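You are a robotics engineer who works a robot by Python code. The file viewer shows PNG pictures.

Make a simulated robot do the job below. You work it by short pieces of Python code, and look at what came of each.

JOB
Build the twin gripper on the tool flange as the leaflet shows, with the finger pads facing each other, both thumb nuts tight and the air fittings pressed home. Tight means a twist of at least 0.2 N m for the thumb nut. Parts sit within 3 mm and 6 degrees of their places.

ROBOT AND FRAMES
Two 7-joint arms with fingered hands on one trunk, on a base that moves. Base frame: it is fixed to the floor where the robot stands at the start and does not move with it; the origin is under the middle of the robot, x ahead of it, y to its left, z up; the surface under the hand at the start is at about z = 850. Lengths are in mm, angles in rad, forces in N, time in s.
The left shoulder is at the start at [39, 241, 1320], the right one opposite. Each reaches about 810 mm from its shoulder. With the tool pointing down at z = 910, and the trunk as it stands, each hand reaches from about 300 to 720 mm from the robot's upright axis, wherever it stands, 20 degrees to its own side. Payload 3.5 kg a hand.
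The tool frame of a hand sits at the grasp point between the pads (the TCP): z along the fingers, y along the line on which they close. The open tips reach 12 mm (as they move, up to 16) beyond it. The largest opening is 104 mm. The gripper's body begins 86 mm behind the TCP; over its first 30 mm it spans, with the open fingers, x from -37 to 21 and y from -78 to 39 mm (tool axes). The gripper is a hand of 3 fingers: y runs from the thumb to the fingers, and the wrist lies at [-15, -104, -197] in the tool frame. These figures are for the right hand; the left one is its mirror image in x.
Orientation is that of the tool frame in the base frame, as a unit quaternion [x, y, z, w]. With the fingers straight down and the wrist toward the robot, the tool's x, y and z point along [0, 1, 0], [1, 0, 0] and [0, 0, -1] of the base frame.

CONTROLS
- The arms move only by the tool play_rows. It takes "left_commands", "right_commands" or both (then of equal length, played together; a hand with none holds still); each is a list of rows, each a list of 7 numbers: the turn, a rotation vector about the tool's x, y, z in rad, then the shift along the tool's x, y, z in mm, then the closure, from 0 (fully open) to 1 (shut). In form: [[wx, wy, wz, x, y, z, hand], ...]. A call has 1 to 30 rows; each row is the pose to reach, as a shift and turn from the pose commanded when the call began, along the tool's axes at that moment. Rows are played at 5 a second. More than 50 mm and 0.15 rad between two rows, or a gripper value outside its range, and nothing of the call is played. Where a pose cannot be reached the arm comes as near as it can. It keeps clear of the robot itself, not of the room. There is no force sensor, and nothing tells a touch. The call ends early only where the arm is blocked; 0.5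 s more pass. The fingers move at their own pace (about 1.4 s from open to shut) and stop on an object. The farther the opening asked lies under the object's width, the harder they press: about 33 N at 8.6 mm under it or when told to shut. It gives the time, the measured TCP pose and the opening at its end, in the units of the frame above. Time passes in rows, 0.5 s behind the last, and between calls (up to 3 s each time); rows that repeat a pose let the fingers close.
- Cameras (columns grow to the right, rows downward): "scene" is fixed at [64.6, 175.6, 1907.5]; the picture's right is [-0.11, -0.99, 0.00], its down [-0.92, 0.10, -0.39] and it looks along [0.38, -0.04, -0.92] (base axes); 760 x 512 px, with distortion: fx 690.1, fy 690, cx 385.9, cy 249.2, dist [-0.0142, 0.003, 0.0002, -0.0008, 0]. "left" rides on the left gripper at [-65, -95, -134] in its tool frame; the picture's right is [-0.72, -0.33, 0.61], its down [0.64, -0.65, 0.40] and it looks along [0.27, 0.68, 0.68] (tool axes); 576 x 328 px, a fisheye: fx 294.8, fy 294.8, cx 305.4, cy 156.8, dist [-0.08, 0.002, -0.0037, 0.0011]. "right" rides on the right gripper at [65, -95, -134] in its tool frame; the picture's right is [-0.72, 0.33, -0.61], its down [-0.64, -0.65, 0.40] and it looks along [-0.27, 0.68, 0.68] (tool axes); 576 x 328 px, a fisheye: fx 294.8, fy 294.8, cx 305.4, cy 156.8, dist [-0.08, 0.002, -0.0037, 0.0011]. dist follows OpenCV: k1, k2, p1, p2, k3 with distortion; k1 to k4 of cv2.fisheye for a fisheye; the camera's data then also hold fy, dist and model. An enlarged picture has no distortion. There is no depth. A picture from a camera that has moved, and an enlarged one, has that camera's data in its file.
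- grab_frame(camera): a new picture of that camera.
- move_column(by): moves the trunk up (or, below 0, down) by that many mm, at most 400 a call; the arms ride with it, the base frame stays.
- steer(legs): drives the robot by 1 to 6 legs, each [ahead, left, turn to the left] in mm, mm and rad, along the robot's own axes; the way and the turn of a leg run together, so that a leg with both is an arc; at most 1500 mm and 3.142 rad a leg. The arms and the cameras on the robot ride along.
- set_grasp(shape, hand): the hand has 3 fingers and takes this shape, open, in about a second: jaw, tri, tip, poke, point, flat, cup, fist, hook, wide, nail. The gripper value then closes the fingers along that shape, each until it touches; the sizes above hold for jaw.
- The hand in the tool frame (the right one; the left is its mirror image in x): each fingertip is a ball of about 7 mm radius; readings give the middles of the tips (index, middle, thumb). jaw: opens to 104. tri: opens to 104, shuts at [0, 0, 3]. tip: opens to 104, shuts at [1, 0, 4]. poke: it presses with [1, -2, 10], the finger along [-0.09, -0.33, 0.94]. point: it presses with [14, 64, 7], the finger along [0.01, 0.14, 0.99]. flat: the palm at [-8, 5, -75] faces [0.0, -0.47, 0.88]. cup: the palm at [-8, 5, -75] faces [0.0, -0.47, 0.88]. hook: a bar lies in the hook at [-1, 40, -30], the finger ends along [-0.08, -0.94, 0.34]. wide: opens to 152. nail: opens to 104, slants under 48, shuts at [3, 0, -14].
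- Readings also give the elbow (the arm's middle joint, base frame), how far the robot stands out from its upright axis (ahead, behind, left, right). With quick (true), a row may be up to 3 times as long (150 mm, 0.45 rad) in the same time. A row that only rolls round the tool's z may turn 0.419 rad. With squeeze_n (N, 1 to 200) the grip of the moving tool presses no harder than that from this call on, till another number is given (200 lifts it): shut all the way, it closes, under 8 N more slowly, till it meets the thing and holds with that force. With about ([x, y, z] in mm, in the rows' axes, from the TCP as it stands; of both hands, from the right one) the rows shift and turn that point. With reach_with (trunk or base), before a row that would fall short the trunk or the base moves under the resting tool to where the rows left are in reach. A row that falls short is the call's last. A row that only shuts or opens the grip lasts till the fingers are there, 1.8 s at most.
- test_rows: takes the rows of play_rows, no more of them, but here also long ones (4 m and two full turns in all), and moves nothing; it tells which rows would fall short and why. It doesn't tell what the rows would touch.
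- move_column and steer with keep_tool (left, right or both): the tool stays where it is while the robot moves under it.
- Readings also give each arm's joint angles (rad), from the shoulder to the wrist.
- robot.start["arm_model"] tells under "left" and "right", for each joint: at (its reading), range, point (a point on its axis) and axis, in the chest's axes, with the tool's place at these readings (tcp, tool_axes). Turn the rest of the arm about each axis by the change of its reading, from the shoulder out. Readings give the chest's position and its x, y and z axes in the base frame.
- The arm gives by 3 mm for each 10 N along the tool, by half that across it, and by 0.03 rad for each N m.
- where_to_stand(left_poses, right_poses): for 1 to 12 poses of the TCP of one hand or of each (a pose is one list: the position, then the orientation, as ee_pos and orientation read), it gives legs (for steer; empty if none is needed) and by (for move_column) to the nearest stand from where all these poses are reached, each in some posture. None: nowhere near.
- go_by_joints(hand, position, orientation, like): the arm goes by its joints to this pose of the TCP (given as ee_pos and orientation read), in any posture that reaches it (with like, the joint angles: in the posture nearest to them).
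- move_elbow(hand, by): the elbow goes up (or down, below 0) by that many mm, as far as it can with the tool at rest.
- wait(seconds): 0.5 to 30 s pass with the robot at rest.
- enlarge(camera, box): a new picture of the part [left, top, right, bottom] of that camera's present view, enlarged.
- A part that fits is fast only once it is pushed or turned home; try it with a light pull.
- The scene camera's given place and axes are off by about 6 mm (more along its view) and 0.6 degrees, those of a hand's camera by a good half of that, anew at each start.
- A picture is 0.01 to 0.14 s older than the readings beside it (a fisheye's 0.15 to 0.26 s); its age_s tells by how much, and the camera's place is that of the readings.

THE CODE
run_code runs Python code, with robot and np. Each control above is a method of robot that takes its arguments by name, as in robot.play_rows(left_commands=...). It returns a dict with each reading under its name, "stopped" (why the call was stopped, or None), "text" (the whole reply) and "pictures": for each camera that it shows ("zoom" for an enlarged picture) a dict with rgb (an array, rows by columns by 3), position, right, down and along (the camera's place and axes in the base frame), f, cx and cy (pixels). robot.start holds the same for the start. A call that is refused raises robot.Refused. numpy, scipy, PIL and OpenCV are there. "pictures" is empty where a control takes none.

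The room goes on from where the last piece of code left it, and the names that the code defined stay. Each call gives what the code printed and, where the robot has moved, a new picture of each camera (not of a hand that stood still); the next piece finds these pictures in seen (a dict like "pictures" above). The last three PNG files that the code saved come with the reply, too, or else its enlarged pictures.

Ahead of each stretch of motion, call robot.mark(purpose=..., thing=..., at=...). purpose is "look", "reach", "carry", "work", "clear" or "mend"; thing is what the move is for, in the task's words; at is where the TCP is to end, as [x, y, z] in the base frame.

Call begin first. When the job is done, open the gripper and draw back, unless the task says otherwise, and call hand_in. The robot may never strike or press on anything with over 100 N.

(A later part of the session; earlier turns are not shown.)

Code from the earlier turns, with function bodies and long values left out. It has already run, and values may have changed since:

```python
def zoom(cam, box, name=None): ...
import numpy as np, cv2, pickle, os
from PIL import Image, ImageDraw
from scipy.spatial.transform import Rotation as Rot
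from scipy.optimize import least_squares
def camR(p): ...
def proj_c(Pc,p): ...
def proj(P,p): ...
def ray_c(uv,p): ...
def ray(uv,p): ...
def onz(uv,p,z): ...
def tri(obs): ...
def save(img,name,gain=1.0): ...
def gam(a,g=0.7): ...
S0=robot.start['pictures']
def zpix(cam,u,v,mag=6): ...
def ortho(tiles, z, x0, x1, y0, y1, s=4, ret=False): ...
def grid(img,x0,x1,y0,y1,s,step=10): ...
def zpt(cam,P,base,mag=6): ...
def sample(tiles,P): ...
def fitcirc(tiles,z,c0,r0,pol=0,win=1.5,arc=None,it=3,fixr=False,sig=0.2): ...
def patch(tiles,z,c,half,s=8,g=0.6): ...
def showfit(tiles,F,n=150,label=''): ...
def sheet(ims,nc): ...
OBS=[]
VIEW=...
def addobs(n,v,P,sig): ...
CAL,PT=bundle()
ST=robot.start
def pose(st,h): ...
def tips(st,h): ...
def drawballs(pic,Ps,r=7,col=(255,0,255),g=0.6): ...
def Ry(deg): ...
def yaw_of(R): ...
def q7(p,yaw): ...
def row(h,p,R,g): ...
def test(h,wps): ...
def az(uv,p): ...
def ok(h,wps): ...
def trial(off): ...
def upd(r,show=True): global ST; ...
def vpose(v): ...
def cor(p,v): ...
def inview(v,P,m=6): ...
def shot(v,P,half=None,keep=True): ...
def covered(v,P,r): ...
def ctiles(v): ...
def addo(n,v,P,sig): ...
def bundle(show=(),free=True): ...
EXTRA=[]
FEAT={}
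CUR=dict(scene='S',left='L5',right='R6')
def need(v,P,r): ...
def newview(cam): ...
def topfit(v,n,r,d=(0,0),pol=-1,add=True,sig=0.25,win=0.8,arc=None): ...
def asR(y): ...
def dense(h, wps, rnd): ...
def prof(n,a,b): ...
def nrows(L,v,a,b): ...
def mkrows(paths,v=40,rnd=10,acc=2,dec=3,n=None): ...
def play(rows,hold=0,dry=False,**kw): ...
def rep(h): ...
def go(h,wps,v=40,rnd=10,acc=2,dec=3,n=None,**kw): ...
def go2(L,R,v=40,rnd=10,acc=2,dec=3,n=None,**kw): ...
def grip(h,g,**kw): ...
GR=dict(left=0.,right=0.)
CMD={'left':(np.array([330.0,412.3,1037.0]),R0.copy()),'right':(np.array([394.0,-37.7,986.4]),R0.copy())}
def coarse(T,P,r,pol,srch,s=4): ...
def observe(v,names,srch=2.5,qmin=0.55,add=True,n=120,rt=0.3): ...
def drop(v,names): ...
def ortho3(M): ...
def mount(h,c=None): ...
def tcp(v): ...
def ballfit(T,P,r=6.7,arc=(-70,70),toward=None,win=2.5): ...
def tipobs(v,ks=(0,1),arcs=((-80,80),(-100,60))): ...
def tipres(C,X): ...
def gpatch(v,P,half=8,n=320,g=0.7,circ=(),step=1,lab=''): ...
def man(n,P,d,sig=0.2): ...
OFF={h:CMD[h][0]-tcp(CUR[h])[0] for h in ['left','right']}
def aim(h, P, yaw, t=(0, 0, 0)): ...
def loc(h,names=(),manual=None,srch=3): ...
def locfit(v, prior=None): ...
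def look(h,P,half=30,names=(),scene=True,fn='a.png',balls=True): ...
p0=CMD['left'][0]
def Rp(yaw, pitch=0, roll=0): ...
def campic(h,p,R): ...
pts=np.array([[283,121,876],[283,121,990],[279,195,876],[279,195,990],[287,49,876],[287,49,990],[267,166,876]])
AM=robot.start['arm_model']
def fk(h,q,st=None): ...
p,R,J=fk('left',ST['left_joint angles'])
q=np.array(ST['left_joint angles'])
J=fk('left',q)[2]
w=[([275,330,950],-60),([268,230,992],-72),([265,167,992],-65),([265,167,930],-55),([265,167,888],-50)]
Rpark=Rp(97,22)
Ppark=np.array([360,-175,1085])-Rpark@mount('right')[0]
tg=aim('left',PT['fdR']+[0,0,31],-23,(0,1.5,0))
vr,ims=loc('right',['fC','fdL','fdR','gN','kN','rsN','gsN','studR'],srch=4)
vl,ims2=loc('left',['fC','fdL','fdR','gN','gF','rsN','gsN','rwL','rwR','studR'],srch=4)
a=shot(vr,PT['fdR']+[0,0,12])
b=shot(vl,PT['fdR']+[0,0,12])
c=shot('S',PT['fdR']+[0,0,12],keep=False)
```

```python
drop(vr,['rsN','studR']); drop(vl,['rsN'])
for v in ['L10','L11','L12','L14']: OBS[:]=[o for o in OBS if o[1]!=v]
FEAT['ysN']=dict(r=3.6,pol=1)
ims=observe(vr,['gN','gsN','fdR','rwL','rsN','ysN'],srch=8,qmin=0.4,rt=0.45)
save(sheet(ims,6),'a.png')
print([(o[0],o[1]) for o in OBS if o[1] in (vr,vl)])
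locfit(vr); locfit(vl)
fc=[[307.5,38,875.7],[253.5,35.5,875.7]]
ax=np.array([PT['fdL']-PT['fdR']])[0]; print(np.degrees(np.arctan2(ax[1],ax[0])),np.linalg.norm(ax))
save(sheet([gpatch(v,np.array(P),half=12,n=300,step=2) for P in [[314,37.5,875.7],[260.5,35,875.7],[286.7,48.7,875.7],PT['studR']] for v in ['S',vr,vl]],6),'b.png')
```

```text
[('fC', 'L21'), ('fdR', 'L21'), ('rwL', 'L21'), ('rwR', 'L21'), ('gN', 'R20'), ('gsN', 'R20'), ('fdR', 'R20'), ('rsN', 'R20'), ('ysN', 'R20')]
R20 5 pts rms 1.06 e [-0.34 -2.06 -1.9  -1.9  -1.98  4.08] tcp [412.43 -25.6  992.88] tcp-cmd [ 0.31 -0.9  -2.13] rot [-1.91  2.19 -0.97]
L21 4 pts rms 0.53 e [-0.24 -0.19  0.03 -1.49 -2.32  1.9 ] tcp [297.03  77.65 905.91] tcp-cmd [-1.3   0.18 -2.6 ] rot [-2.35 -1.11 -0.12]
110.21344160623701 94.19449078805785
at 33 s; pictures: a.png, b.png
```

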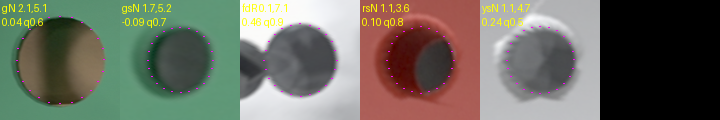

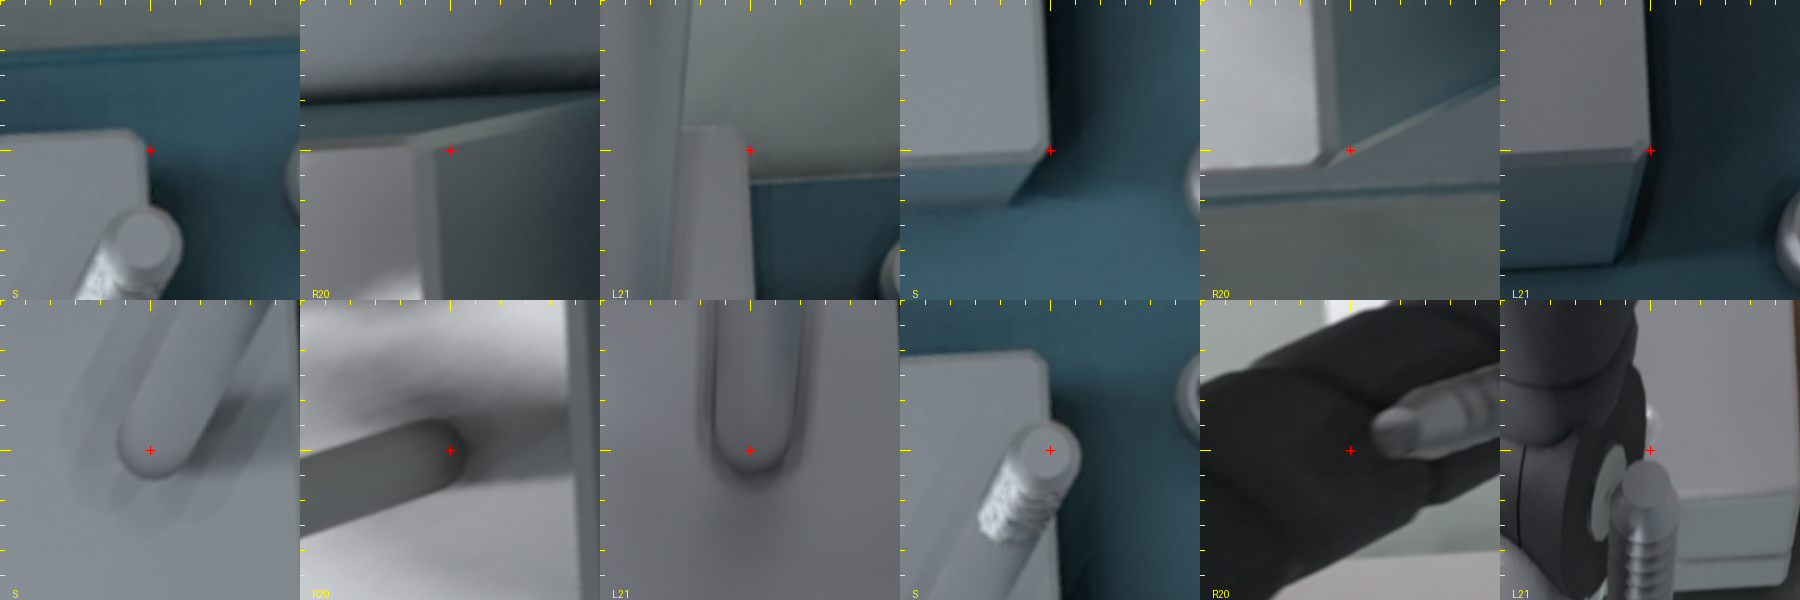

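```python
man('cFR',[314,37.5,875.7],{'S':(0.65,1.35),vr:(-0.25,2.95),vl:(1.05,1.45)},0.25)
man('cNR',[260.5,35,875.7],{'S':(0.25,1.1),vr:(-0.65,2.65),vl:(0.5,1.1)},0.25)
man('sbR',[286.7,48.7,875.7],{'S':(0.55,-0.3),vr:(-0.15,1.5),vl:(1.0,-0.15)},0.25)
man('studR',PT['studR'],{vr:(1.6,-3.45),vl:(-2.7,0.25)},0.2)
drop(vr,['rsN','ysN'])
EXTRA.append(lambda C,X:np.r_[[X('cFR')[2]-X('fC')[2],X('cNR')[2]-X('fC')[2],X('sbR')[2]-X('fC')[2]],(X('sbR')-X('studR'))[:2]]/0.25)
bundle(['fC','fdL','fdR','studR','sbR','cFR','cNR','dow2','hh2','fit1','gN','rwL'])
for v in (vl,vr): p,R=tcp(v); h=VIEW[v]['cam']; print(v,p,p-CMD[h][0],Rot.from_matrix(R@CMD[h][1].T).as_rotvec()*1000)
def drawcyl(pic,P0,P1,r,im=None,col=(255,0,255),g=0.6,n=40):
    im=Image.fromarray(gam(pic['rgb'],g)) if im is None else Image.fromarray(im); d=ImageDraw.Draw(im)
    P0=np.array(P0,float);P1=np.array(P1,float); ax=P1-P0; L=np.linalg.norm(ax); ax=ax/L if L>0 else np.array([0,0,1.])
    a=np.cross(ax,[1,0.1,0]); a/=np.linalg.norm(a); b=np.cross(ax,a); t=np.linspace(0,2*np.pi,n,endpoint=False)
    for C in (P0,P1):
        for u in proj(C+r*(np.cos(t)[:,None]*a+np.sin(t)[:,None]*b),pic): d.point([tuple(u)],fill=col)
    s=np.cross(ax,P0-pic['position']); s/=np.linalg.norm(s)
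    for sg in (-1,1):
        for u in proj(P0+sg*r*s+np.linspace(0,1,20)[:,None]*(P1-P0),pic): d.point([tuple(u)],fill=col)
    return np.array(im)
def closeup(v,P,half,n=600):
    # virtual camera looking straight at P, upright
    need(v,P,half); pos,R=vpose(v); al=np.array(P)-pos; D=np.linalg.norm(al); al/=D
    rt=np.cross(al,[0,0,1.]); rt/=np.linalg.norm(rt); dn=np.cross(al,rt); f=n/2/half*D
    u=(np.arange(n)-n/2)/f; U,Vv=np.meshgrid(u,u)
    img=np.clip(sample(ctiles(v),pos+D*(al+U[...,None]*rt+Vv[...,None]*dn)),0,255).astype(np.uint8)
    return dict(rgb=img,position=pos,right=rt,down=dn,along=al,f=f,cx=n/2,cy=n/2)
p,R=tcp(vl); top=p+R@[0,1.5,1]; bot=p+R@[0,1.5,25]
ims=[]
for v in (vl,vr):
    c=closeup(v,PT['fdR']+[0,0,12],22); im=drawcyl(c,top,bot,4); im=drawcyl(c,PT['fdR'],PT['fdR'],4.5,im,(0,255,0)); ims.append(im)
save(sheet(ims,2),'a.png')
```

```text
scene [  2.45   2.11 -14.55  -3.9   -7.01   8.3 ] +- [1.47 1.64 1.26 1.51 1.38 1.23]
left [ 2.1   1.01 -4.43 -0.   -3.23 -0.18] +- [0.37 0.42 0.85 1.55 1.33 1.28]
right [-2.51 -2.44 -6.77 -4.23 -1.3   0.2 ] +- [0.45 0.4  0.73 1.35 1.43 1.23]
rms 0.39 big: []
R20 [-0.85 -0.66 -1.16 -1.15 -1.29  3.38]
L21 [ 0.4   0.08  0.63 -0.02 -1.48  0.83]
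L19 [-0.26  0.24 -0.44  0.37  0.48  0.08]
fC [282.19 121.72 878.25] [0.55 0.36 0.63]
fdL [265.85 166.11 878.32] [0.58 0.4  0.65]
fdR [298.42  77.73 878.42] [0.56 0.39 0.66]
studR [286.3   48.94 960.2 ] [0.56 0.4  0.63]
sbR [286.34  48.94 878.4 ] [0.57 0.4  0.65]
cFR [313.49  39.4  878.37] [0.57 0.41 0.65]
cNR [259.9   36.6  878.36] [0.59 0.43 0.66]
dow2 [269.28 374.46 875.5 ] [0.67 0.41 0.75]
hh2 [269.17 374.54 863.53] [0.69 0.42 0.84]
fit1 [270.83 338.7  883.28] [0.64 0.39 0.7 ]
gN [447.07 130.47 862.26] [0.57 0.36 0.65]
rwL [485.21 -19.98 867.03] [0.62 0.44 0.68]
L21 [297.58  77.99 906.45] [-0.75  0.52 -2.06] [-0.88 -0.26 -1.19]
R20 [411.97 -24.18 993.7 ] [-0.15  0.53 -1.31] [-1.16  2.89 -1.67]
at 33 s; pictures: a.png
```

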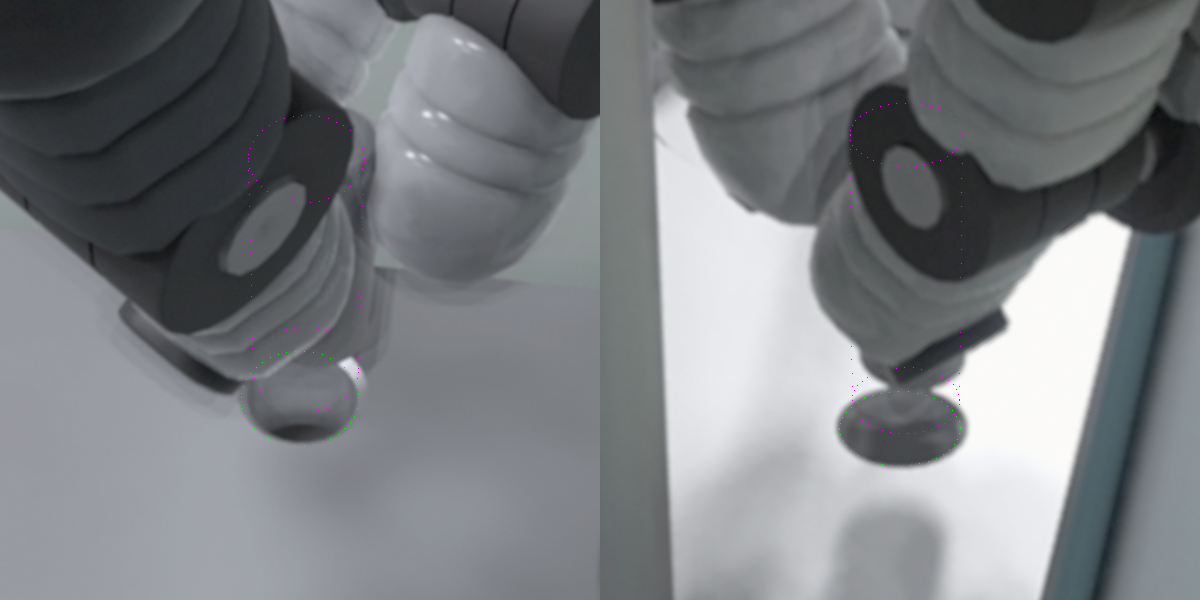

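```python
p0=CMD['left'][0]; c=p0+[-1.1,1.1,0]
r=go('left',[(c+[0,0,-2],),([c[0],c[1],893.3],)],v=3.5,rnd=1,hold=1)
def two(P,half=22,names_l=('fC','rwL','rwR'),names_r=('gN','gsN'),n=600,newr=False):
    global vl,vr
    vl,i1=loc('left',names_l); 
    if any(o[1]==vl for o in OBS): locfit(vl)
    refresh('right',names_r,newr)
    return closeup(vl,P,half,n),closeup(vr,P,half,n)
def refresh(h,names=(),new=False):
    global vl,vr
    old=CUR[h]; v=newview(h); V=VIEW[v]; Vo=VIEW[old]
    if not new and np.linalg.norm(V['pos']-Vo['pos'])<5:
        # the hand has stood: start from the last solved pose
        Ro=Rot.from_rotvec(Vo.get('e',np.zeros(6))[3:]/1000).as_matrix()@Vo['R']
        po=Vo['pos']+Vo.get('e',np.zeros(6))[:3]+Vo['R']@CAL[h][:3]-V['R']@CAL[h][:3]
        V['e']=np.r_[po-V['pos'],Rot.from_matrix(Ro@V['R'].T).as_rotvec()*1000]
    if h=='right': vr=v
    else: vl=v
    return v
cl,cr=two(PT['fdR']+[0,0,8])
save(sheet([drawcyl(c,PT['fdR'],PT['fdR']+[0,0,12],4,None,(0,255,0)) for c in (cl,cr)],2),'a.png')
```

```text
t=35.0 left pos [296.8  77.7 891.9] err [-0.43 -0.87 -1.4 ] rot err mrad [-0.56 -2.77 -1.69] yaw -23.0 gap 0.0 
   tips [[-8.4, 7.5, 4.4], [8.3, 5.5, 2.6], [0.3, -7.8, 2.7]] elbow [123.7, 356.0, 941.7] q [0.517, 0.309, -0.929, 2.309, 0.145, -1.735, 0.674] chest [-26.8, 45.5, 1211.2]
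L22 3 pts rms 0.14 e [ 1.03  0.03 -0.11  0.31 -0.19  0.53] tcp [296.4   78.27 892.45] tcp-cmd [-0.83 -0.29 -0.85] rot [ 1.2   0.61 -1.63]
at 35 s; pictures: scene, left, a.png
```

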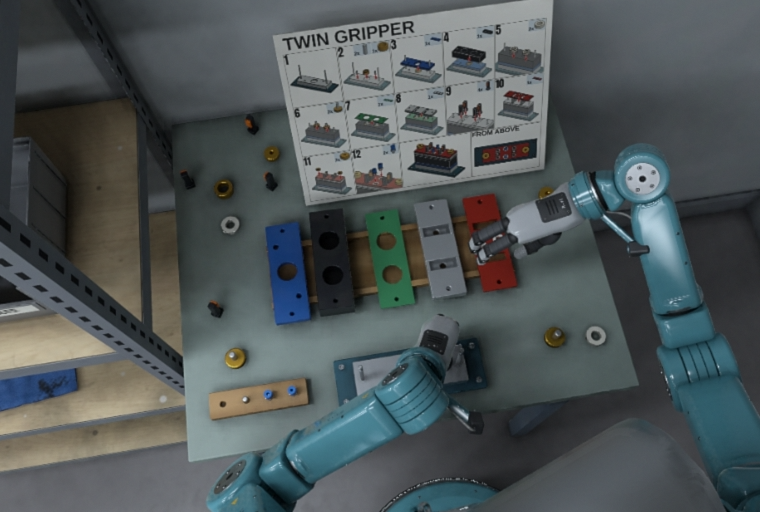

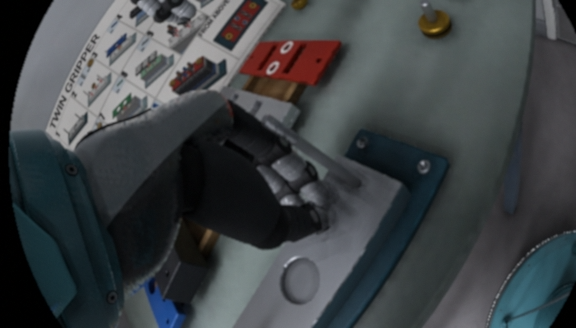

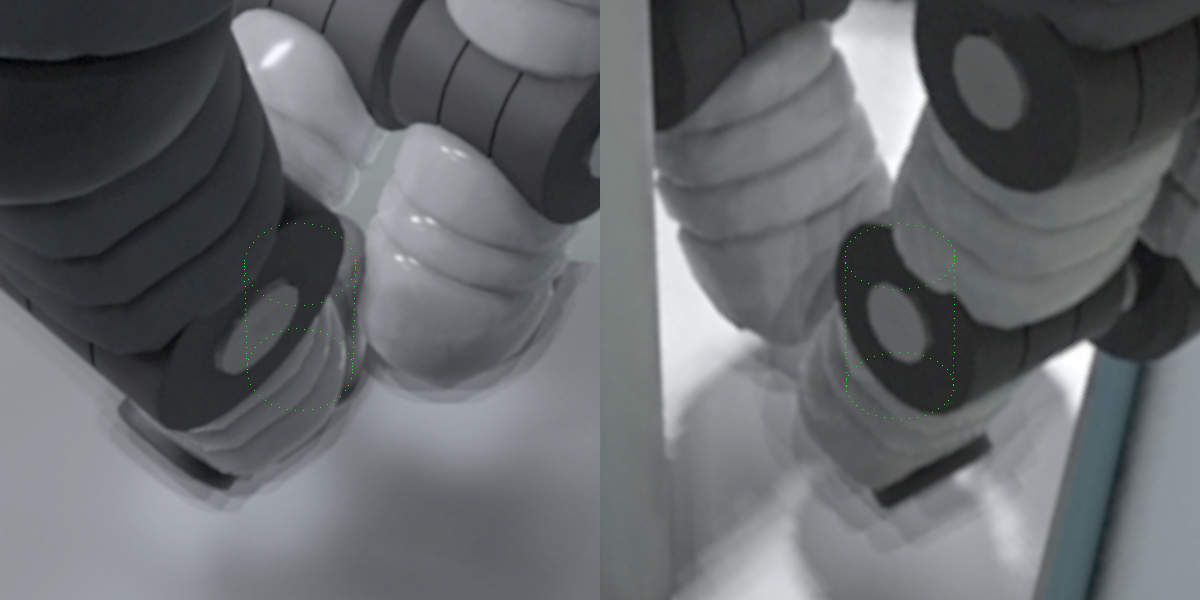

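```python
robot.mark(purpose='clear',thing='first dowel',at=[310,95,930])
p0,Rc=CMD['left']
rows=[(p0+[0,0,0.5],Rc,0.84),(p0+[0,0,1],Rc,0.84)]
CM=CMD['left']; CMD['left']=(p0+[0,0,1],Rc); GR['left']=0.84
more=mkrows({'left':[(p0+[0,0,25],),([320,105,935],-25)]},v=18,rnd=6)['left']; CMD['left']=CM
r=play({'left':rows+more},hold=1)
cl,cr=two(PT['fdR']+[0,0,8])
save(sheet([drawcyl(c,PT['fdR'],PT['fdR']+[0,0,12],4,None,(0,255,0)) for c in (cl,cr)],2),'a.png')
```

```text
t=37.6 left pos [320.5 105.5 935.9] err [0.5 0.5 0.9] rot err mrad [-3.37 -2.15  1.6 ] yaw -25.0 gap 17.4 
   tips [[-9.4, 15.0, 4.1], [9.2, 15.2, 3.7], [0.7, -15.6, 2.3]] elbow [146.4, 365.9, 958.7] q [0.602, 0.332, -0.78, 2.347, 0.325, -1.812, 0.595] chest [-26.8, 45.5, 1211.2]
L24 3 pts rms 0.20 e [-0.02 -0.64 -0.5  -0.62  0.25  0.97] tcp [318.85 104.   934.13] tcp-cmd [-1.15 -1.   -0.87] rot [-2.24  0.25  1.3 ]
at 38 s; pictures: scene, left, a.png
```

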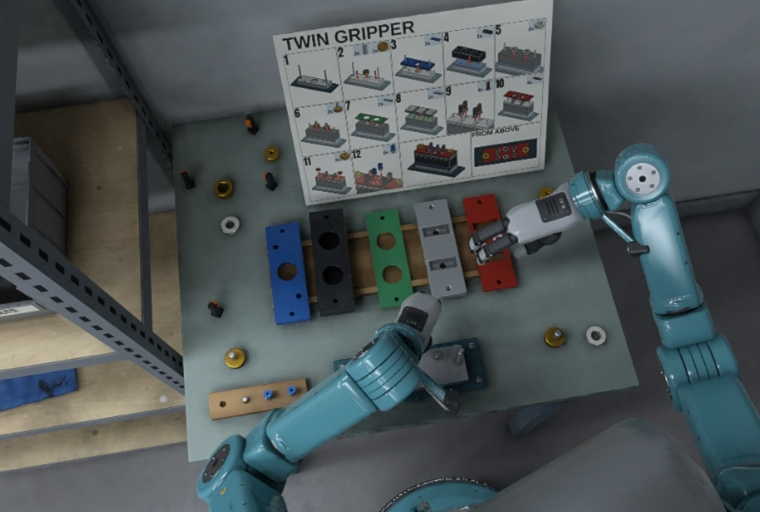

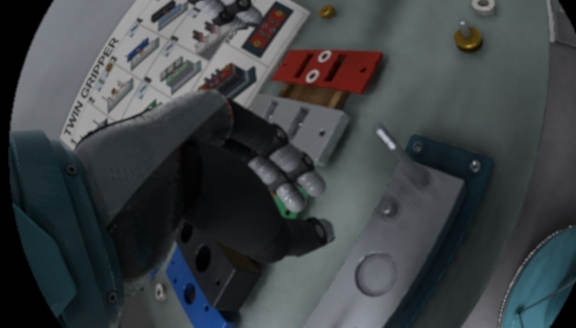

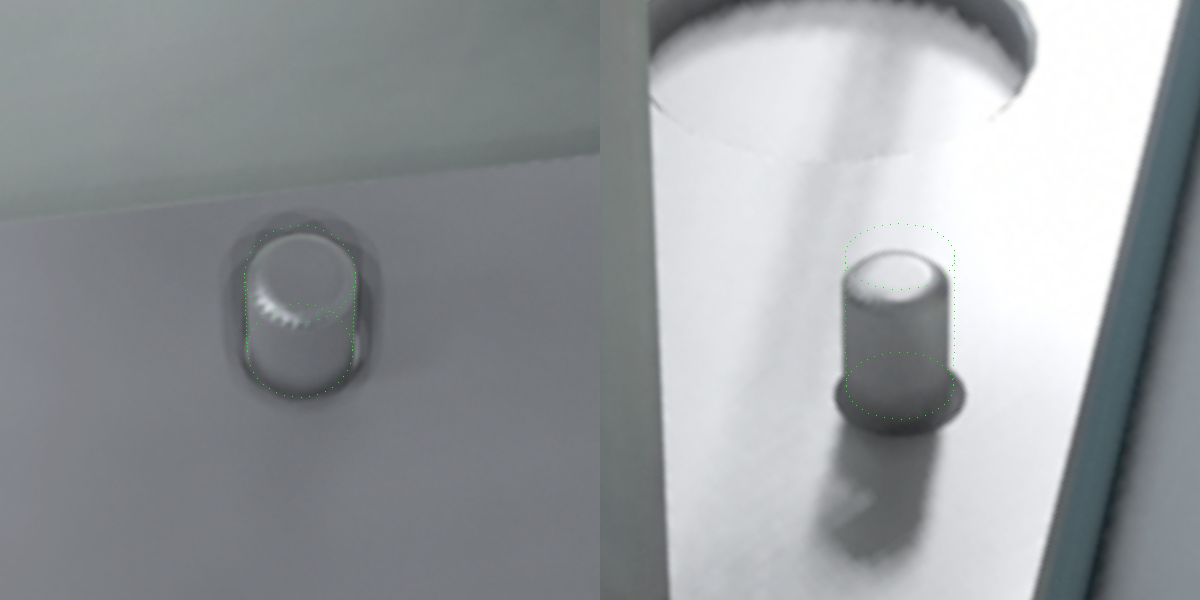

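```python
robot.mark(purpose='reach',thing='second dowel',at=[269,375,877])
r=go('left',[([340,190,945],-32),([330,290,940],-32),([275,368,915],-23),([269,375.4,900],-23),([269,375.4,876.8],-23)],v=38,rnd=8,dec=6)
r=play({'left':[(CMD['left'][0],CMD['left'][1],0.985)]},hold=2,squeeze_n=3)
vl,p,R=look('left',PT['dow2'],25,['fit1','fit2'])
```

```text
t=40.5 left pos [269.5 375.5 877.6] err [0.5 0.1 0.8] rot err mrad [-0.56 -2.77 -0.02] yaw -23.0 gap 17.4 
   tips [[-9.4, 15.0, 4.1], [9.2, 15.2, 3.7], [0.7, -15.6, 2.3]] elbow [-81.9, 520.3, 1029.2] q [-0.429, 0.852, 0.344, 2.377, 0.918, -1.136, 0.009] chest [-26.9, 45.6, 1211.7]
t=42.1 left pos [269.4 375.2 877.7] err [ 0.4 -0.2  0.9] rot err mrad [-0.56 -2.77 -0.02] yaw -23.0 gap 0.2 
   tips [[-8.7, 3.7, 4.3], [8.6, 6.6, 4.0], [0.4, -8.8, 2.1]] elbow [-81.9, 520.3, 1029.2] q [-0.429, 0.852, 0.344, 2.377, 0.918, -1.136, 0.01] chest [-27.0, 45.5, 1211.7]
L26 2 pts rms 0.09 e [ 0.41  0.19  0.34  0.06 -0.47  0.19] tcp [268.32 375.95 876.91] tcp-cmd [-0.68  0.55  0.11] rot [ 2.19 -1.04  1.84]
at 42 s; pictures: scene, left, a.png
```

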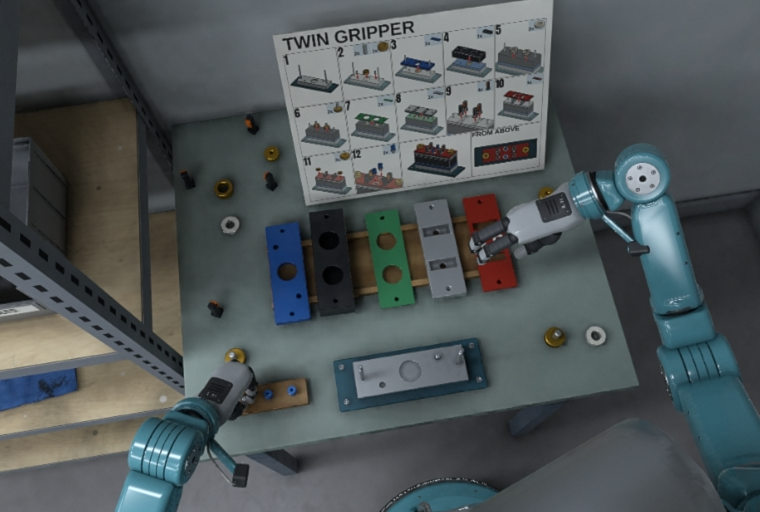

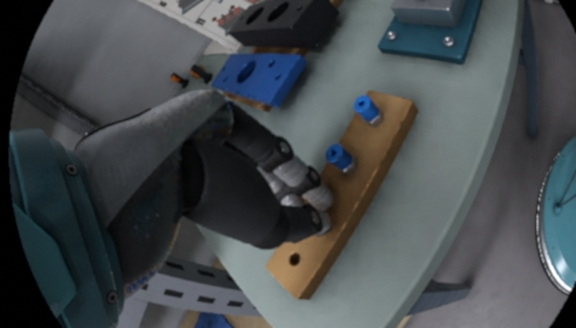

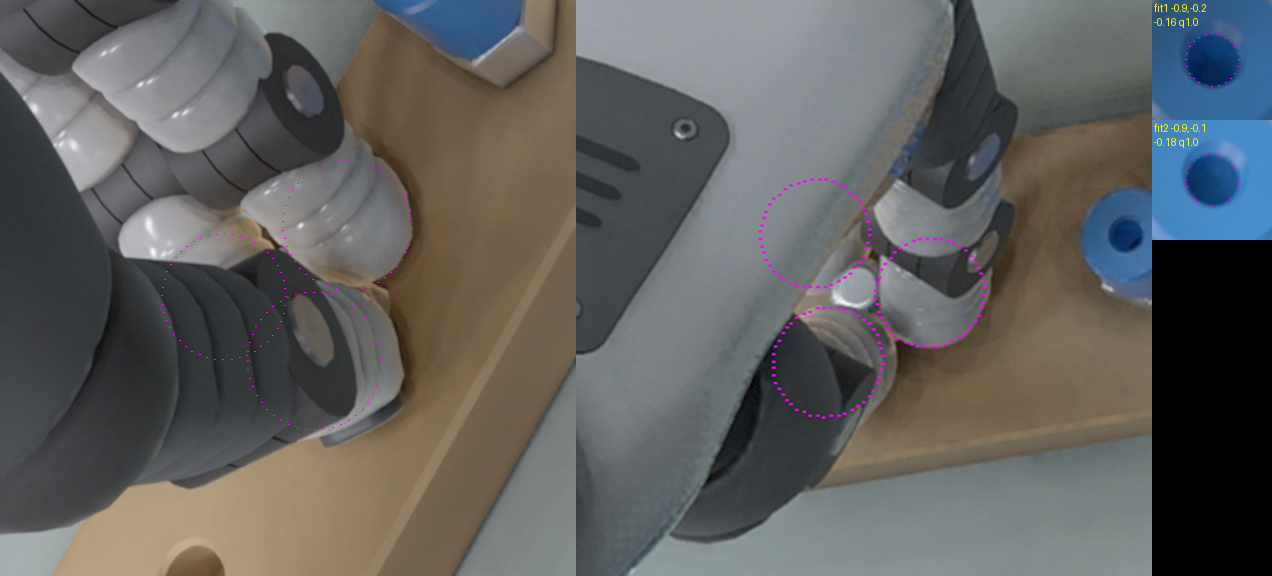

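```python
robot.mark(purpose='carry',thing='second dowel',at=[266,167,893])
OFF['left']=np.array([0.9,0.0,1.0])
tg=aim('left',PT['fdL']+[0,0,31],-50,(-0.5,1.8,0)); print(tg)
p0=CMD['left'][0]
rows=mkrows({'left':[(p0+[0,0,22],)]},v=8,dec=0.1)['left']
CM=CMD['left']; CMD['left']=rows[-1][:2]
w=[(p0+[3,-5,50],-30),([275,310,975],-60),([270,235,996],-72),([tg[0],tg[1],996],-68),([tg[0],tg[1],950],-58),(tg,-50)]
rows+=mkrows({'left':w},v=30,rnd=8,dec=4)['left']; CMD['left']=CM
print(np.array([x[0] for x in rows]))
play({'left':rows},dry=True)
```

```text
[265.97 167.81 910.32]
[[269.   375.4  878.63]
 [269.   375.4  884.13]
 [269.   375.4  891.47]
 [269.   375.4  898.8 ]
 [269.59 374.41 904.32]
 [271.32 371.28 920.55]
 [272.4  362.27 933.28]
 [272.96 351.17 942.15]
 [273.51 340.06 951.01]
 [274.06 328.95 959.88]
 [274.61 317.83 968.74]
 [274.41 301.5  977.26]
 [272.61 274.08 985.06]
 [270.76 246.3  992.76]
 [268.98 217.91 995.99]
 [267.25 189.09 995.99]
 [266.02 168.54 988.69]
 [265.97 167.81 963.96]
 [265.97 167.81 941.07]
 [265.97 167.81 924.  ]
 [265.97 167.81 913.74]
 [265.97 167.81 910.32]]
22 rows: every row is in reach
at 42 s; pictures: scene
```

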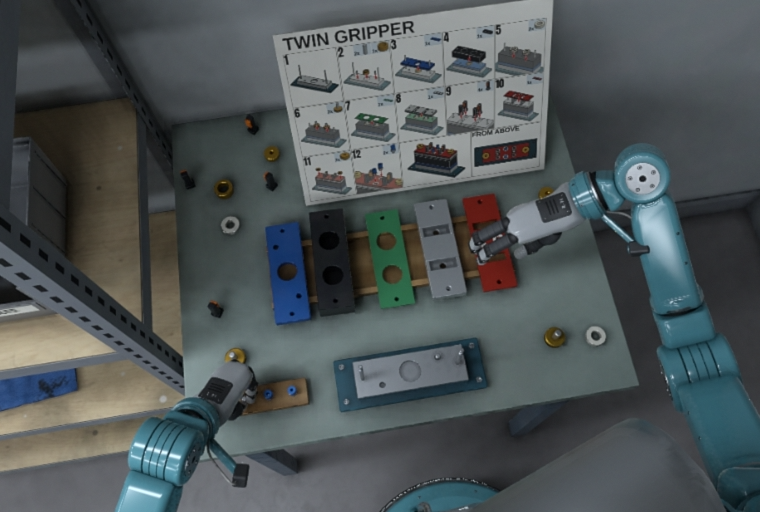

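```python
r=play({'left':rows},hold=1)
# reference patches for the parked right camera
REFV='R20'
def tmatch(v,ref,P,half=12,n=160):
    a=closeup(ref,P,half,n); b=closeup(v,P,half*1.5,int(n*1.5))
    f=lambda x:(lambda g:cv2.GaussianBlur(g,(0,0),1.5)-cv2.GaussianBlur(g,(0,0),10))(np.log(x['rgb'].astype(np.float32).sum(2)+20))
    m=cv2.matchTemplate(f(b),f(a),cv2.TM_CCOEFF_NORMED); i,j=np.unravel_index(m.argmax(),m.shape)
    if not(0<i<m.shape[0]-1 and 0<j<m.shape[1]-1): return None,0
    di=0.5*(m[i-1,j]-m[i+1,j])/(m[i-1,j]-2*m[i,j]+m[i+1,j]); dj=0.5*(m[i,j-1]-m[i,j+1])/(m[i,j-1]-2*m[i,j]+m[i,j+1])
    d=ray([j+dj+n/2,i+di+n/2],b)[0]
    return b['position']+d*np.linalg.norm(np.array(P)-b['position']),m[i,j]
TREF={}
def relock(h,marks=None):
    v=refresh(h); ref,marks=TREF[h]; out=[]
    for k,P in enumerate(marks):
        Q,q=tmatch(v,ref,P); out.append(round(float(q),2))
        if q>0.6: nm=f'T{ref}_{k}'; PT[nm]=np.array(P,float); addo(nm,v,Q,0.1)
    if any(o[1]==v for o in OBS):
        e0=VIEW[v].get('e',np.zeros(6)).copy(); O=[o for o in OBS if o[1]==v]
        def f(e):
            VIEW[v]['e']=e; pos,R=vpose(v)
            return np.r_[np.ravel([np.cross(R.T@(PT[n]-pos),d)/s for n,_,d,s in O]),(e-e0)/[0.5,0.5,0.5,1,1,1]]
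        q=least_squares(f,e0,loss='soft_l1'); VIEW[v]['e']=q.x
        print(v,'match',out,'shift',q.x-e0,'rms %.2f'%np.sqrt(np.mean(q.fun[:-6]**2)))
        OBS[:]=[o for o in OBS if o[1]!=v]
    else: print(v,'no match',out)
    return v
TREF['right']=('R20',[PT['scr4'],PT['cNR'],PT['scr3']])
print([covered('R20',P,12) for P in TREF['right'][1]])
def two(P,half=22,names_l=('fC','rwL','rwR'),n=600):
    global vl,vr
    vl,i1=loc('left',names_l)
    if any(o[1]==vl for o in OBS): locfit(vl)
    vr=relock('right')
    return closeup(vl,P,half,n),closeup(vr,P,half,n)
cl,cr=two(PT['fdL']+[0,0,12],names_l=('fC','fdL','rwL','rwR'))
p,R=tcp(vl); top=p+R@[-0.5,1.8,1]; bot=p+R@[-0.5,1.8,22]
save(sheet([drawcyl(c,PT['fdL'],PT['fdL'],4.5,drawcyl(c,top,bot,4),(0,255,0)) for c in (cl,cr)],2),'a.png')
print(cl['right'],cr['right'])
```

```text
t=46.8 left pos [264.5 167.6 910.9] err [-1.47 -0.21  0.58] rot err mrad [-2.56  1.2  -2.13] yaw -50.0 gap 0.2 
   tips [[-8.7, 3.7, 4.3], [8.6, 6.6, 4.0], [-0.2, -7.6, 3.1]] elbow [88.2, 488.9, 1003.6] q [0.457, 0.792, -0.684, 2.491, 0.756, -1.386, 0.278] chest [-28.3, 46.1, 1211.4]
[True, True, True]
L27 4 pts rms 0.74 e [-1.28  0.78  0.54 -0.82 -0.45 -6.79] tcp [264.29 167.13 911.11] tcp-cmd [-1.68 -0.67  0.79] rot [-0.32  0.38 -8.73]
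R28 match [0.93, 0.94, 0.69] shift [ 0.26  0.    0.36  0.26  0.38 -0.89] rms 1.04
[-0.29 -0.96  0.  ] [ 0.96  0.27 -0.  ]
at 47 s; pictures: scene, left, a.png
```

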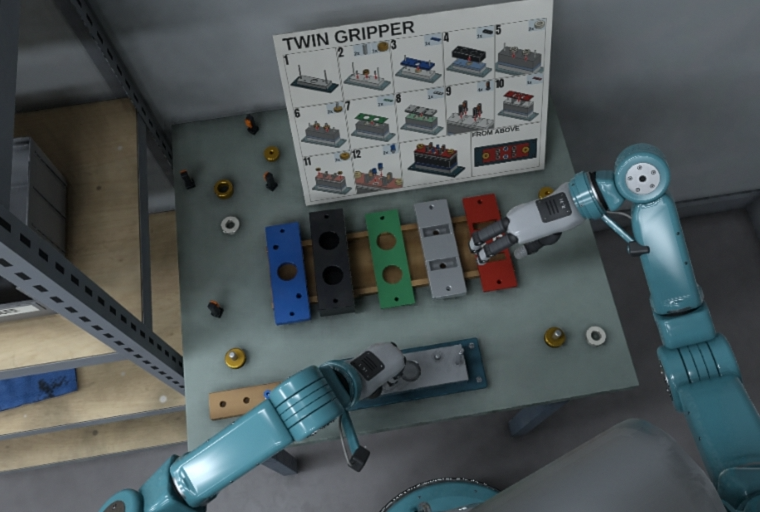

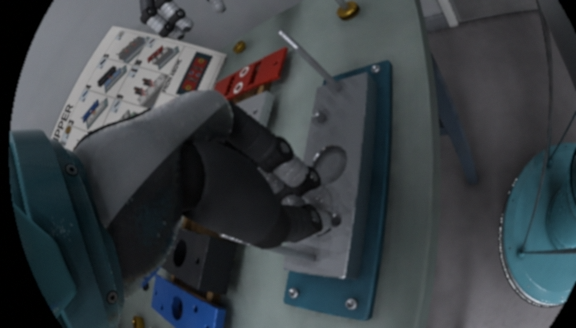

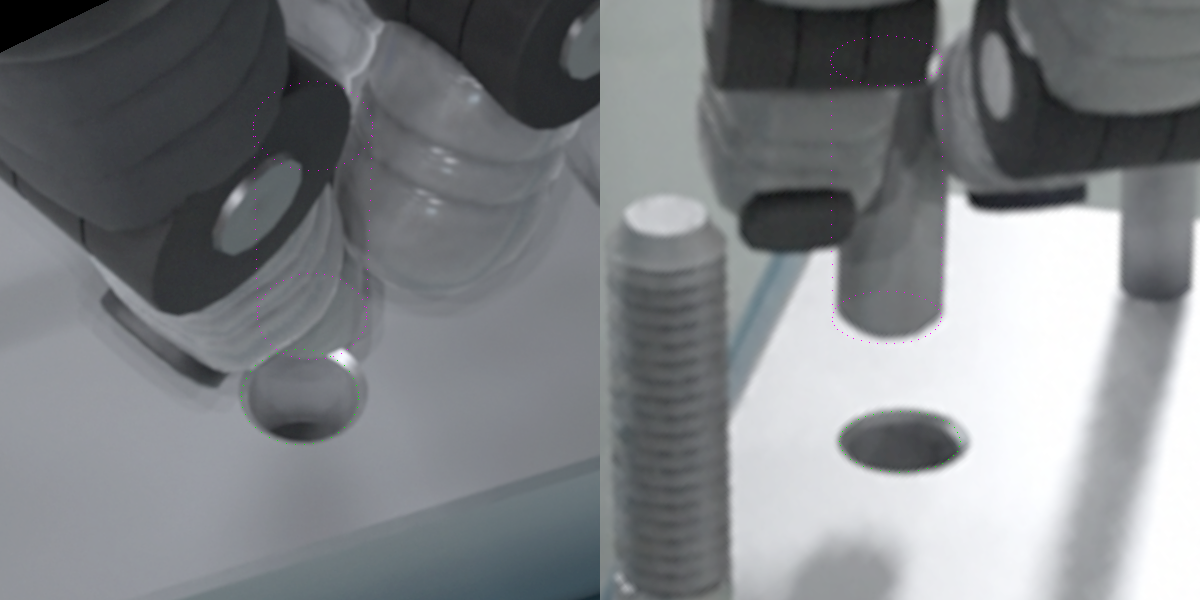

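```python
p0=CMD['left'][0]; c=p0+[0.8,0.9,0]
r=go('left',[(c+[0,0,-4],),([c[0],c[1],891.8],)],v=4,rnd=1,hold=1)
cl,cr=two(PT['fdL']+[0,0,8])
save(sheet([drawcyl(c,PT['fdL'],PT['fdL']+[0,0,11],4,None,(0,255,0)) for c in (cl,cr)],2),'a.png')
```

```text
t=48.7 left pos [266.9 167.5 892.2] err [ 0.13 -1.21  0.4 ] rot err mrad [-4.44  0.51 -6.57] yaw -50.0 gap 0.2 
   tips [[-8.7, 3.7, 4.3], [8.6, 6.6, 4.0], [-0.2, -7.6, 3.1]] elbow [78.0, 489.3, 1000.6] q [0.414, 0.801, -0.7, 2.456, 0.719, -1.323, 0.246] chest [-28.4, 45.9, 1211.5]
L29 3 pts rms 0.21 e [ 0.29 -0.83  0.08  0.11  0.77 -0.17] tcp [264.85 168.76 892.27] tcp-cmd [-1.92  0.05  0.47] rot [-1.37  1.41 -2.07]
R30 match [0.93, 0.95, 0.62] shift [ 0.08 -0.27  0.19 -0.05  0.47 -0.47] rms 0.93
at 49 s; pictures: scene, left, a.png
```

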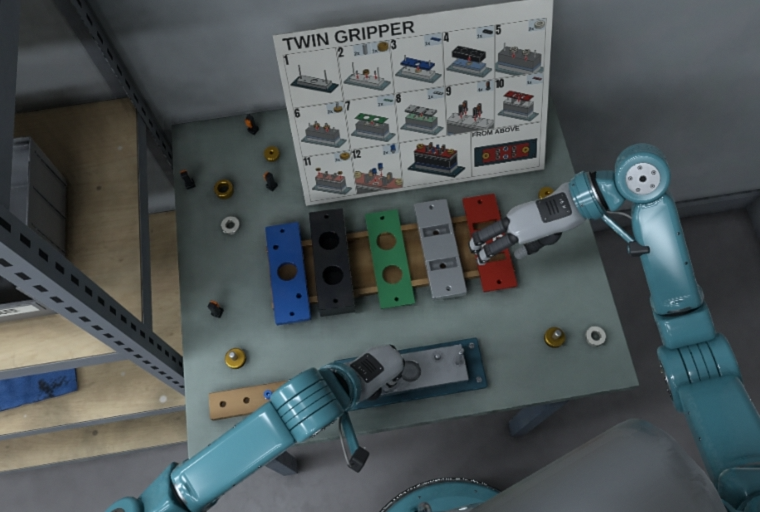

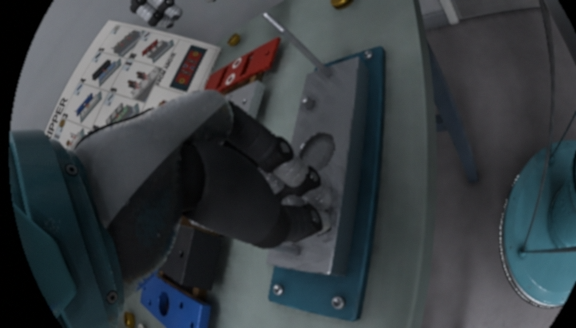

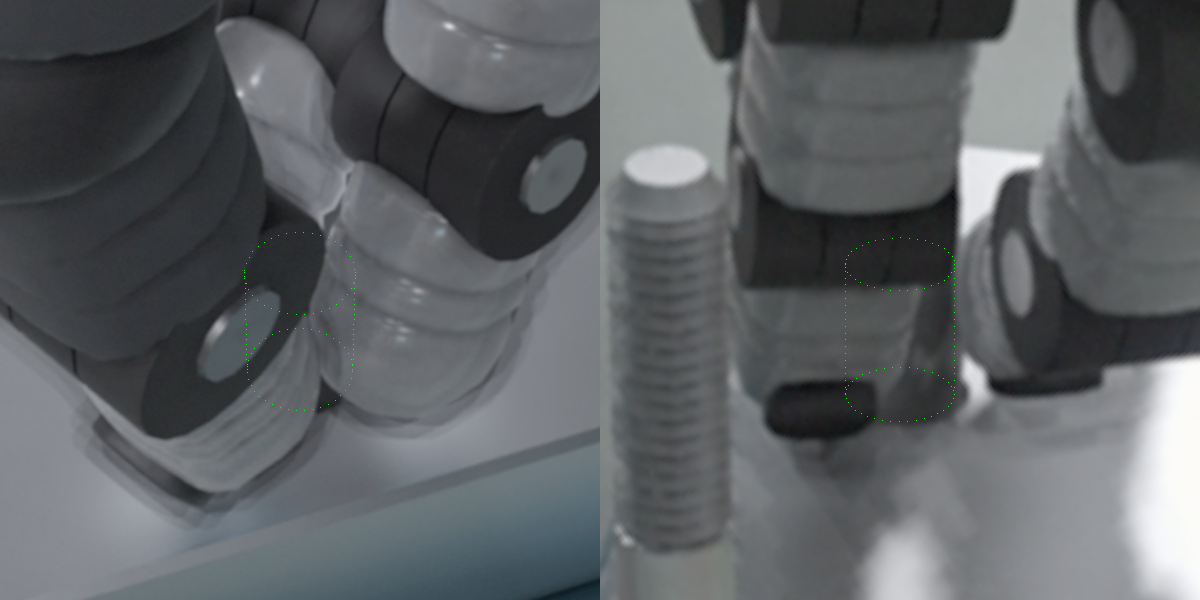

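```python
print({n:PT[n] for n in ['bush','ringL','nutL','pistLt','bdF','bsF','bsN','kF','kN']})
def chain(h,*segs):
    # segs: (wps, kwargs) played one after the other
    CM,G=CMD[h],GR[h]; out=[]
    for w,kw in segs:
        if kw is None: rows=w
        else: rows=mkrows({h:w},**kw)[h]
        out+=rows; CMD[h]=rows[-1][:2]; GR[h]=rows[-1][2]
    CMD[h],GR[h]=CM,G; return out
p0,Rc=CMD['left']; B=PT['bush']
rows=chain('left',([(p0+[0,0,0.5],Rc,0.85),(p0+[0,0,1],Rc,0.85)],None),
  ([(p0+[0,0,30],-52),([p0[0]+2,p0[1]-2,985],-64),([330,185,992],-52),([480,300,960],-15,0.5),([B[0],B[1],905],12,0.5)],dict(v=40,rnd=10,acc=3)))
play({'left':rows},dry=True)
print(test('left',[([330,185,992],-52),([B[0],B[1],905],12),([B[0],B[1],865],12)])['text'])
```

```text
{'bush': array([638.46, 402.55, 863.66]), 'ringL': array([569.86, 393.1 , 857.76]), 'nutL': array([697.21, 315.86, 864.93]), 'pistLt': array([338.  , 391.56, 880.52]), 'bdF': array([512.36, 316.08, 872.68]), 'bsF': array([540.99, 303.54, 872.9 ]), 'bsN': array([395.12, 296.17, 872.92]), 'kF': array([503.95, 226.7 , 896.69]), 'kN': array([443.91, 225.59, 896.68])}
19 rows: every row is in reach
every row is in reach
left fingertips at the last pose, as now bent (base frame): [[644.0, 395.0, 861.0], [643.0, 412.0, 861.0], [631.0, 401.0, 862.0]]
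at 49 s; pictures: scene
```

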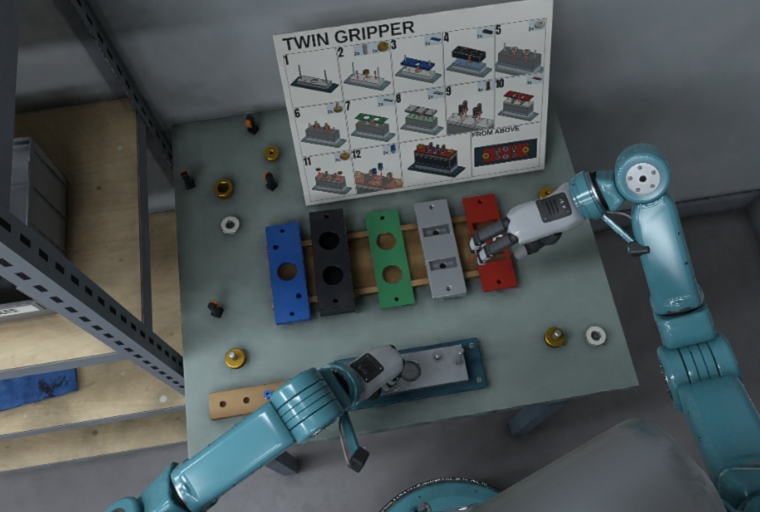

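```python
def release(h,g,thing,up=22,d=(0,0),v=12):
    p0,Rc=CMD[h]; end=p0+[d[0],d[1],up]
    robot.mark(purpose='clear',thing=thing,at=list(map(float,end)))
    rows=chain(h,([(p0+[0,0,0.3],Rc,g),(p0+[0,0,0.8],Rc,g)],None),([(end,)],dict(v=v,acc=2,dec=1)))
    return play({h:rows})
release('left',0.85,'second dowel',24)
p0=CMD['left'][0]
robot.mark(purpose='reach',thing='brass centring ring',at=[638,402,866])
r=go('left',[([p0[0]+2,p0[1]-2,985],-64),([330,185,992],-52),([480,300,965],-15,0.5),([B[0]-10,B[1]-6,915],10,0.5),([B[0],B[1],900],12,0.5)],v=42,rnd=10,acc=2,hold=1)
vr=relock('right'); cr=closeup(vr,PT['fdL']+[0,0,8],22)
FEAT['bush']['r']=9.9
vl,ims=loc('left',['bush','ringL','nutL','bdF','bsF','kF','kN'],srch=4)
cl=closeup(vl,PT['bush'],40)
save(sheet([drawcyl(cr,PT['fdL'],PT['fdL']+[0,0,11],4,None,(0,255,0)),drawcyl(cl,PT['bush'],PT['bush']*[1,1,0]+[0,0,850],16),sheet(ims,2)],3),'a.png')
```

```text
t=50.9 left pos [266.8 168.8 915.6] err [ 0.03  0.09 -0.2 ] rot err mrad [-4.44  0.51 -2.13] yaw -50.0 gap 16.0 
   tips [[-7.8, 15.5, 3.4], [8.3, 15.0, 4.1], [0.7, -15.3, 2.6]] elbow [91.1, 488.8, 1007.7] q [0.475, 0.796, -0.674, 2.494, 0.78, -1.396, 0.279] chest [-28.2, 46.0, 1211.4]
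t=54.6 left pos [638.2 404.4 900. ] err [-0.26  1.85 -0.  ] rot err mrad [ 0.96  4.37 -1.24] yaw 12.0 gap 49.7 
   tips [[-8.0, 33.4, 3.6], [8.2, 33.0, 4.3], [0.1, -34.5, 2.7]] elbow [252.0, 387.7, 1095.8] q [1.194, 0.401, -0.581, 0.726, 0.518, -1.04, 0.291] chest [-28.2, 46.0, 1211.4]
R31 match [0.9, 0.93, 0.63] shift [ 0.09 -0.13  0.13  0.01  0.35 -0.46] rms 0.76
at 55 s; pictures: scene, left, a.png
```

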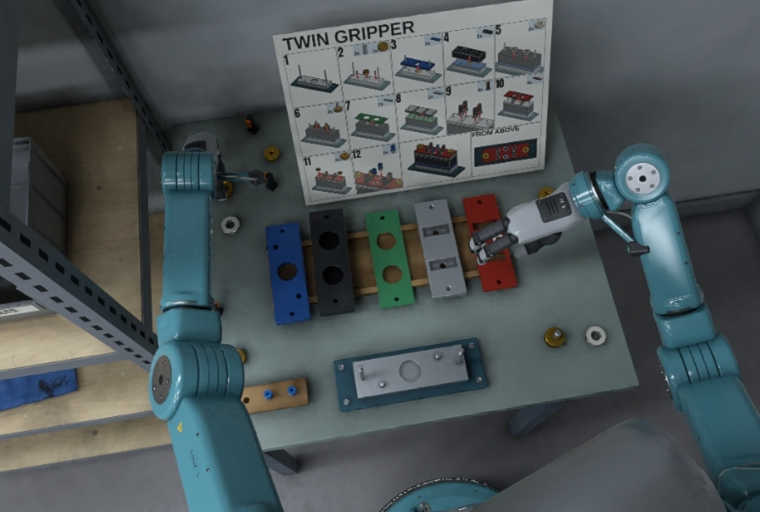

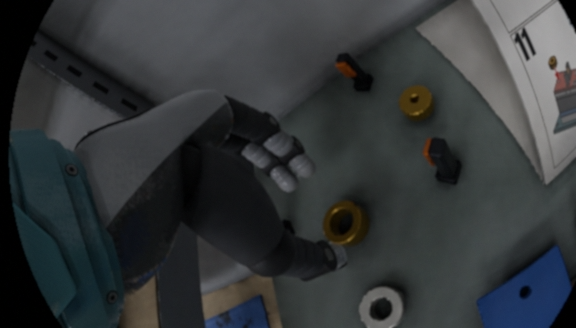

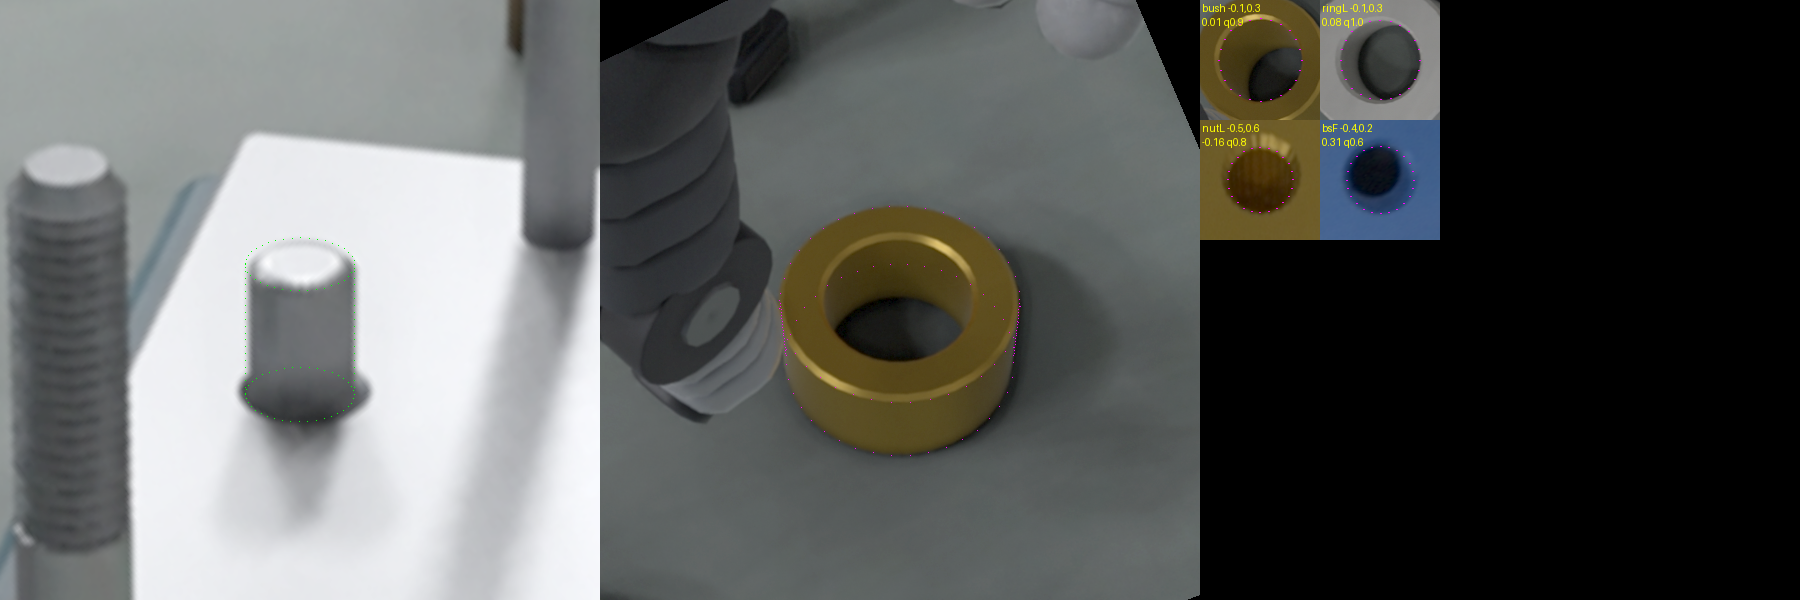

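```python
drop(vl,['bsF']); bundle(['bush','ringL','nutL','fC']); p,R=tcp(vl); OFF['left']=CMD['left'][0]-p; print(OFF['left'])
VB=vl
for P in [[748,345,870],[634,320,870],[652,462,865],[790,400,850]]: shot(vl,P,half=35)
tg=aim('left',[PT['bush'][0],PT['bush'][1],866.0],12,(0,0.8,0)); print(tg)
r=go('left',[([tg[0],tg[1],885],None,0.54),(tg,None,0.56)],v=12,rnd=4)
r=grip('left',1.0,squeeze_n=8,hold=2)
vl,p,R=look('left',PT['bush'],30,['ringL','nutL','bush'],scene=False)
```

```text
scene [  2.46   2.41 -14.46  -3.68  -7.09   8.09] +- [1.32 1.55 1.06 1.42 1.22 0.98]
left [ 2.1   1.03 -4.46  0.39 -3.07 -0.08] +- [0.32 0.38 0.67 1.37 1.08 1.12]
right [-2.52 -2.44 -6.78 -4.09 -1.35  0.04] +- [0.43 0.38 0.69 1.22 1.35 1.15]
rms 0.39 big: []
L32 [-0.07 -0.22  0.15 -0.34 -0.11 -0.02]
bush [638.4  402.63 863.64] [0.7  0.51 0.73]
ringL [569.72 393.15 857.81] [0.62 0.45 0.64]
nutL [697.46 316.08 864.31] [1.1  0.54 1.35]
fC [282.15 121.79 878.23] [0.48 0.31 0.56]
[ 1.02 -0.89  0.12]
[638.64 401.57 866.12]
t=55.9 left pos [637.3 402.3 865.2] err [-1.34  0.73 -0.92] rot err mrad [ 2.52  3.11 -2.5 ] yaw 12.0 gap 45.4 
   tips [[-8.1, 30.1, 4.7], [9.5, 29.8, 2.8], [0.6, -30.6, 3.2]] elbow [255.3, 378.3, 1087.7] q [1.18, 0.361, -0.581, 0.613, 0.51, -0.934, 0.267] chest [-28.2, 46.0, 1211.4]
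t=57.7 left pos [637.2 402.5 864.8] err [-1.44  0.93 -1.32] rot err mrad [ 2.52  3.11 -1.24] yaw 12.0 gap 24.2 
   tips [[-9.5, 19.6, 3.6], [9.3, 18.5, 3.8], [-0.7, -21.3, 2.5]] elbow [254.1, 379.5, 1090.8] q [1.178, 0.363, -0.581, 0.614, 0.51, -0.932, 0.269] chest [-28.2, 46.1, 1211.4]
L33 3 pts rms 1.02 e [-1.35 -0.67  1.38  0.69  0.25  0.  ] tcp [637.38 402.27 865.26] tcp-cmd [-1.26  0.7  -0.86] rot [5.04 6.85 0.72]
at 58 s; pictures: scene, left, a.png
```

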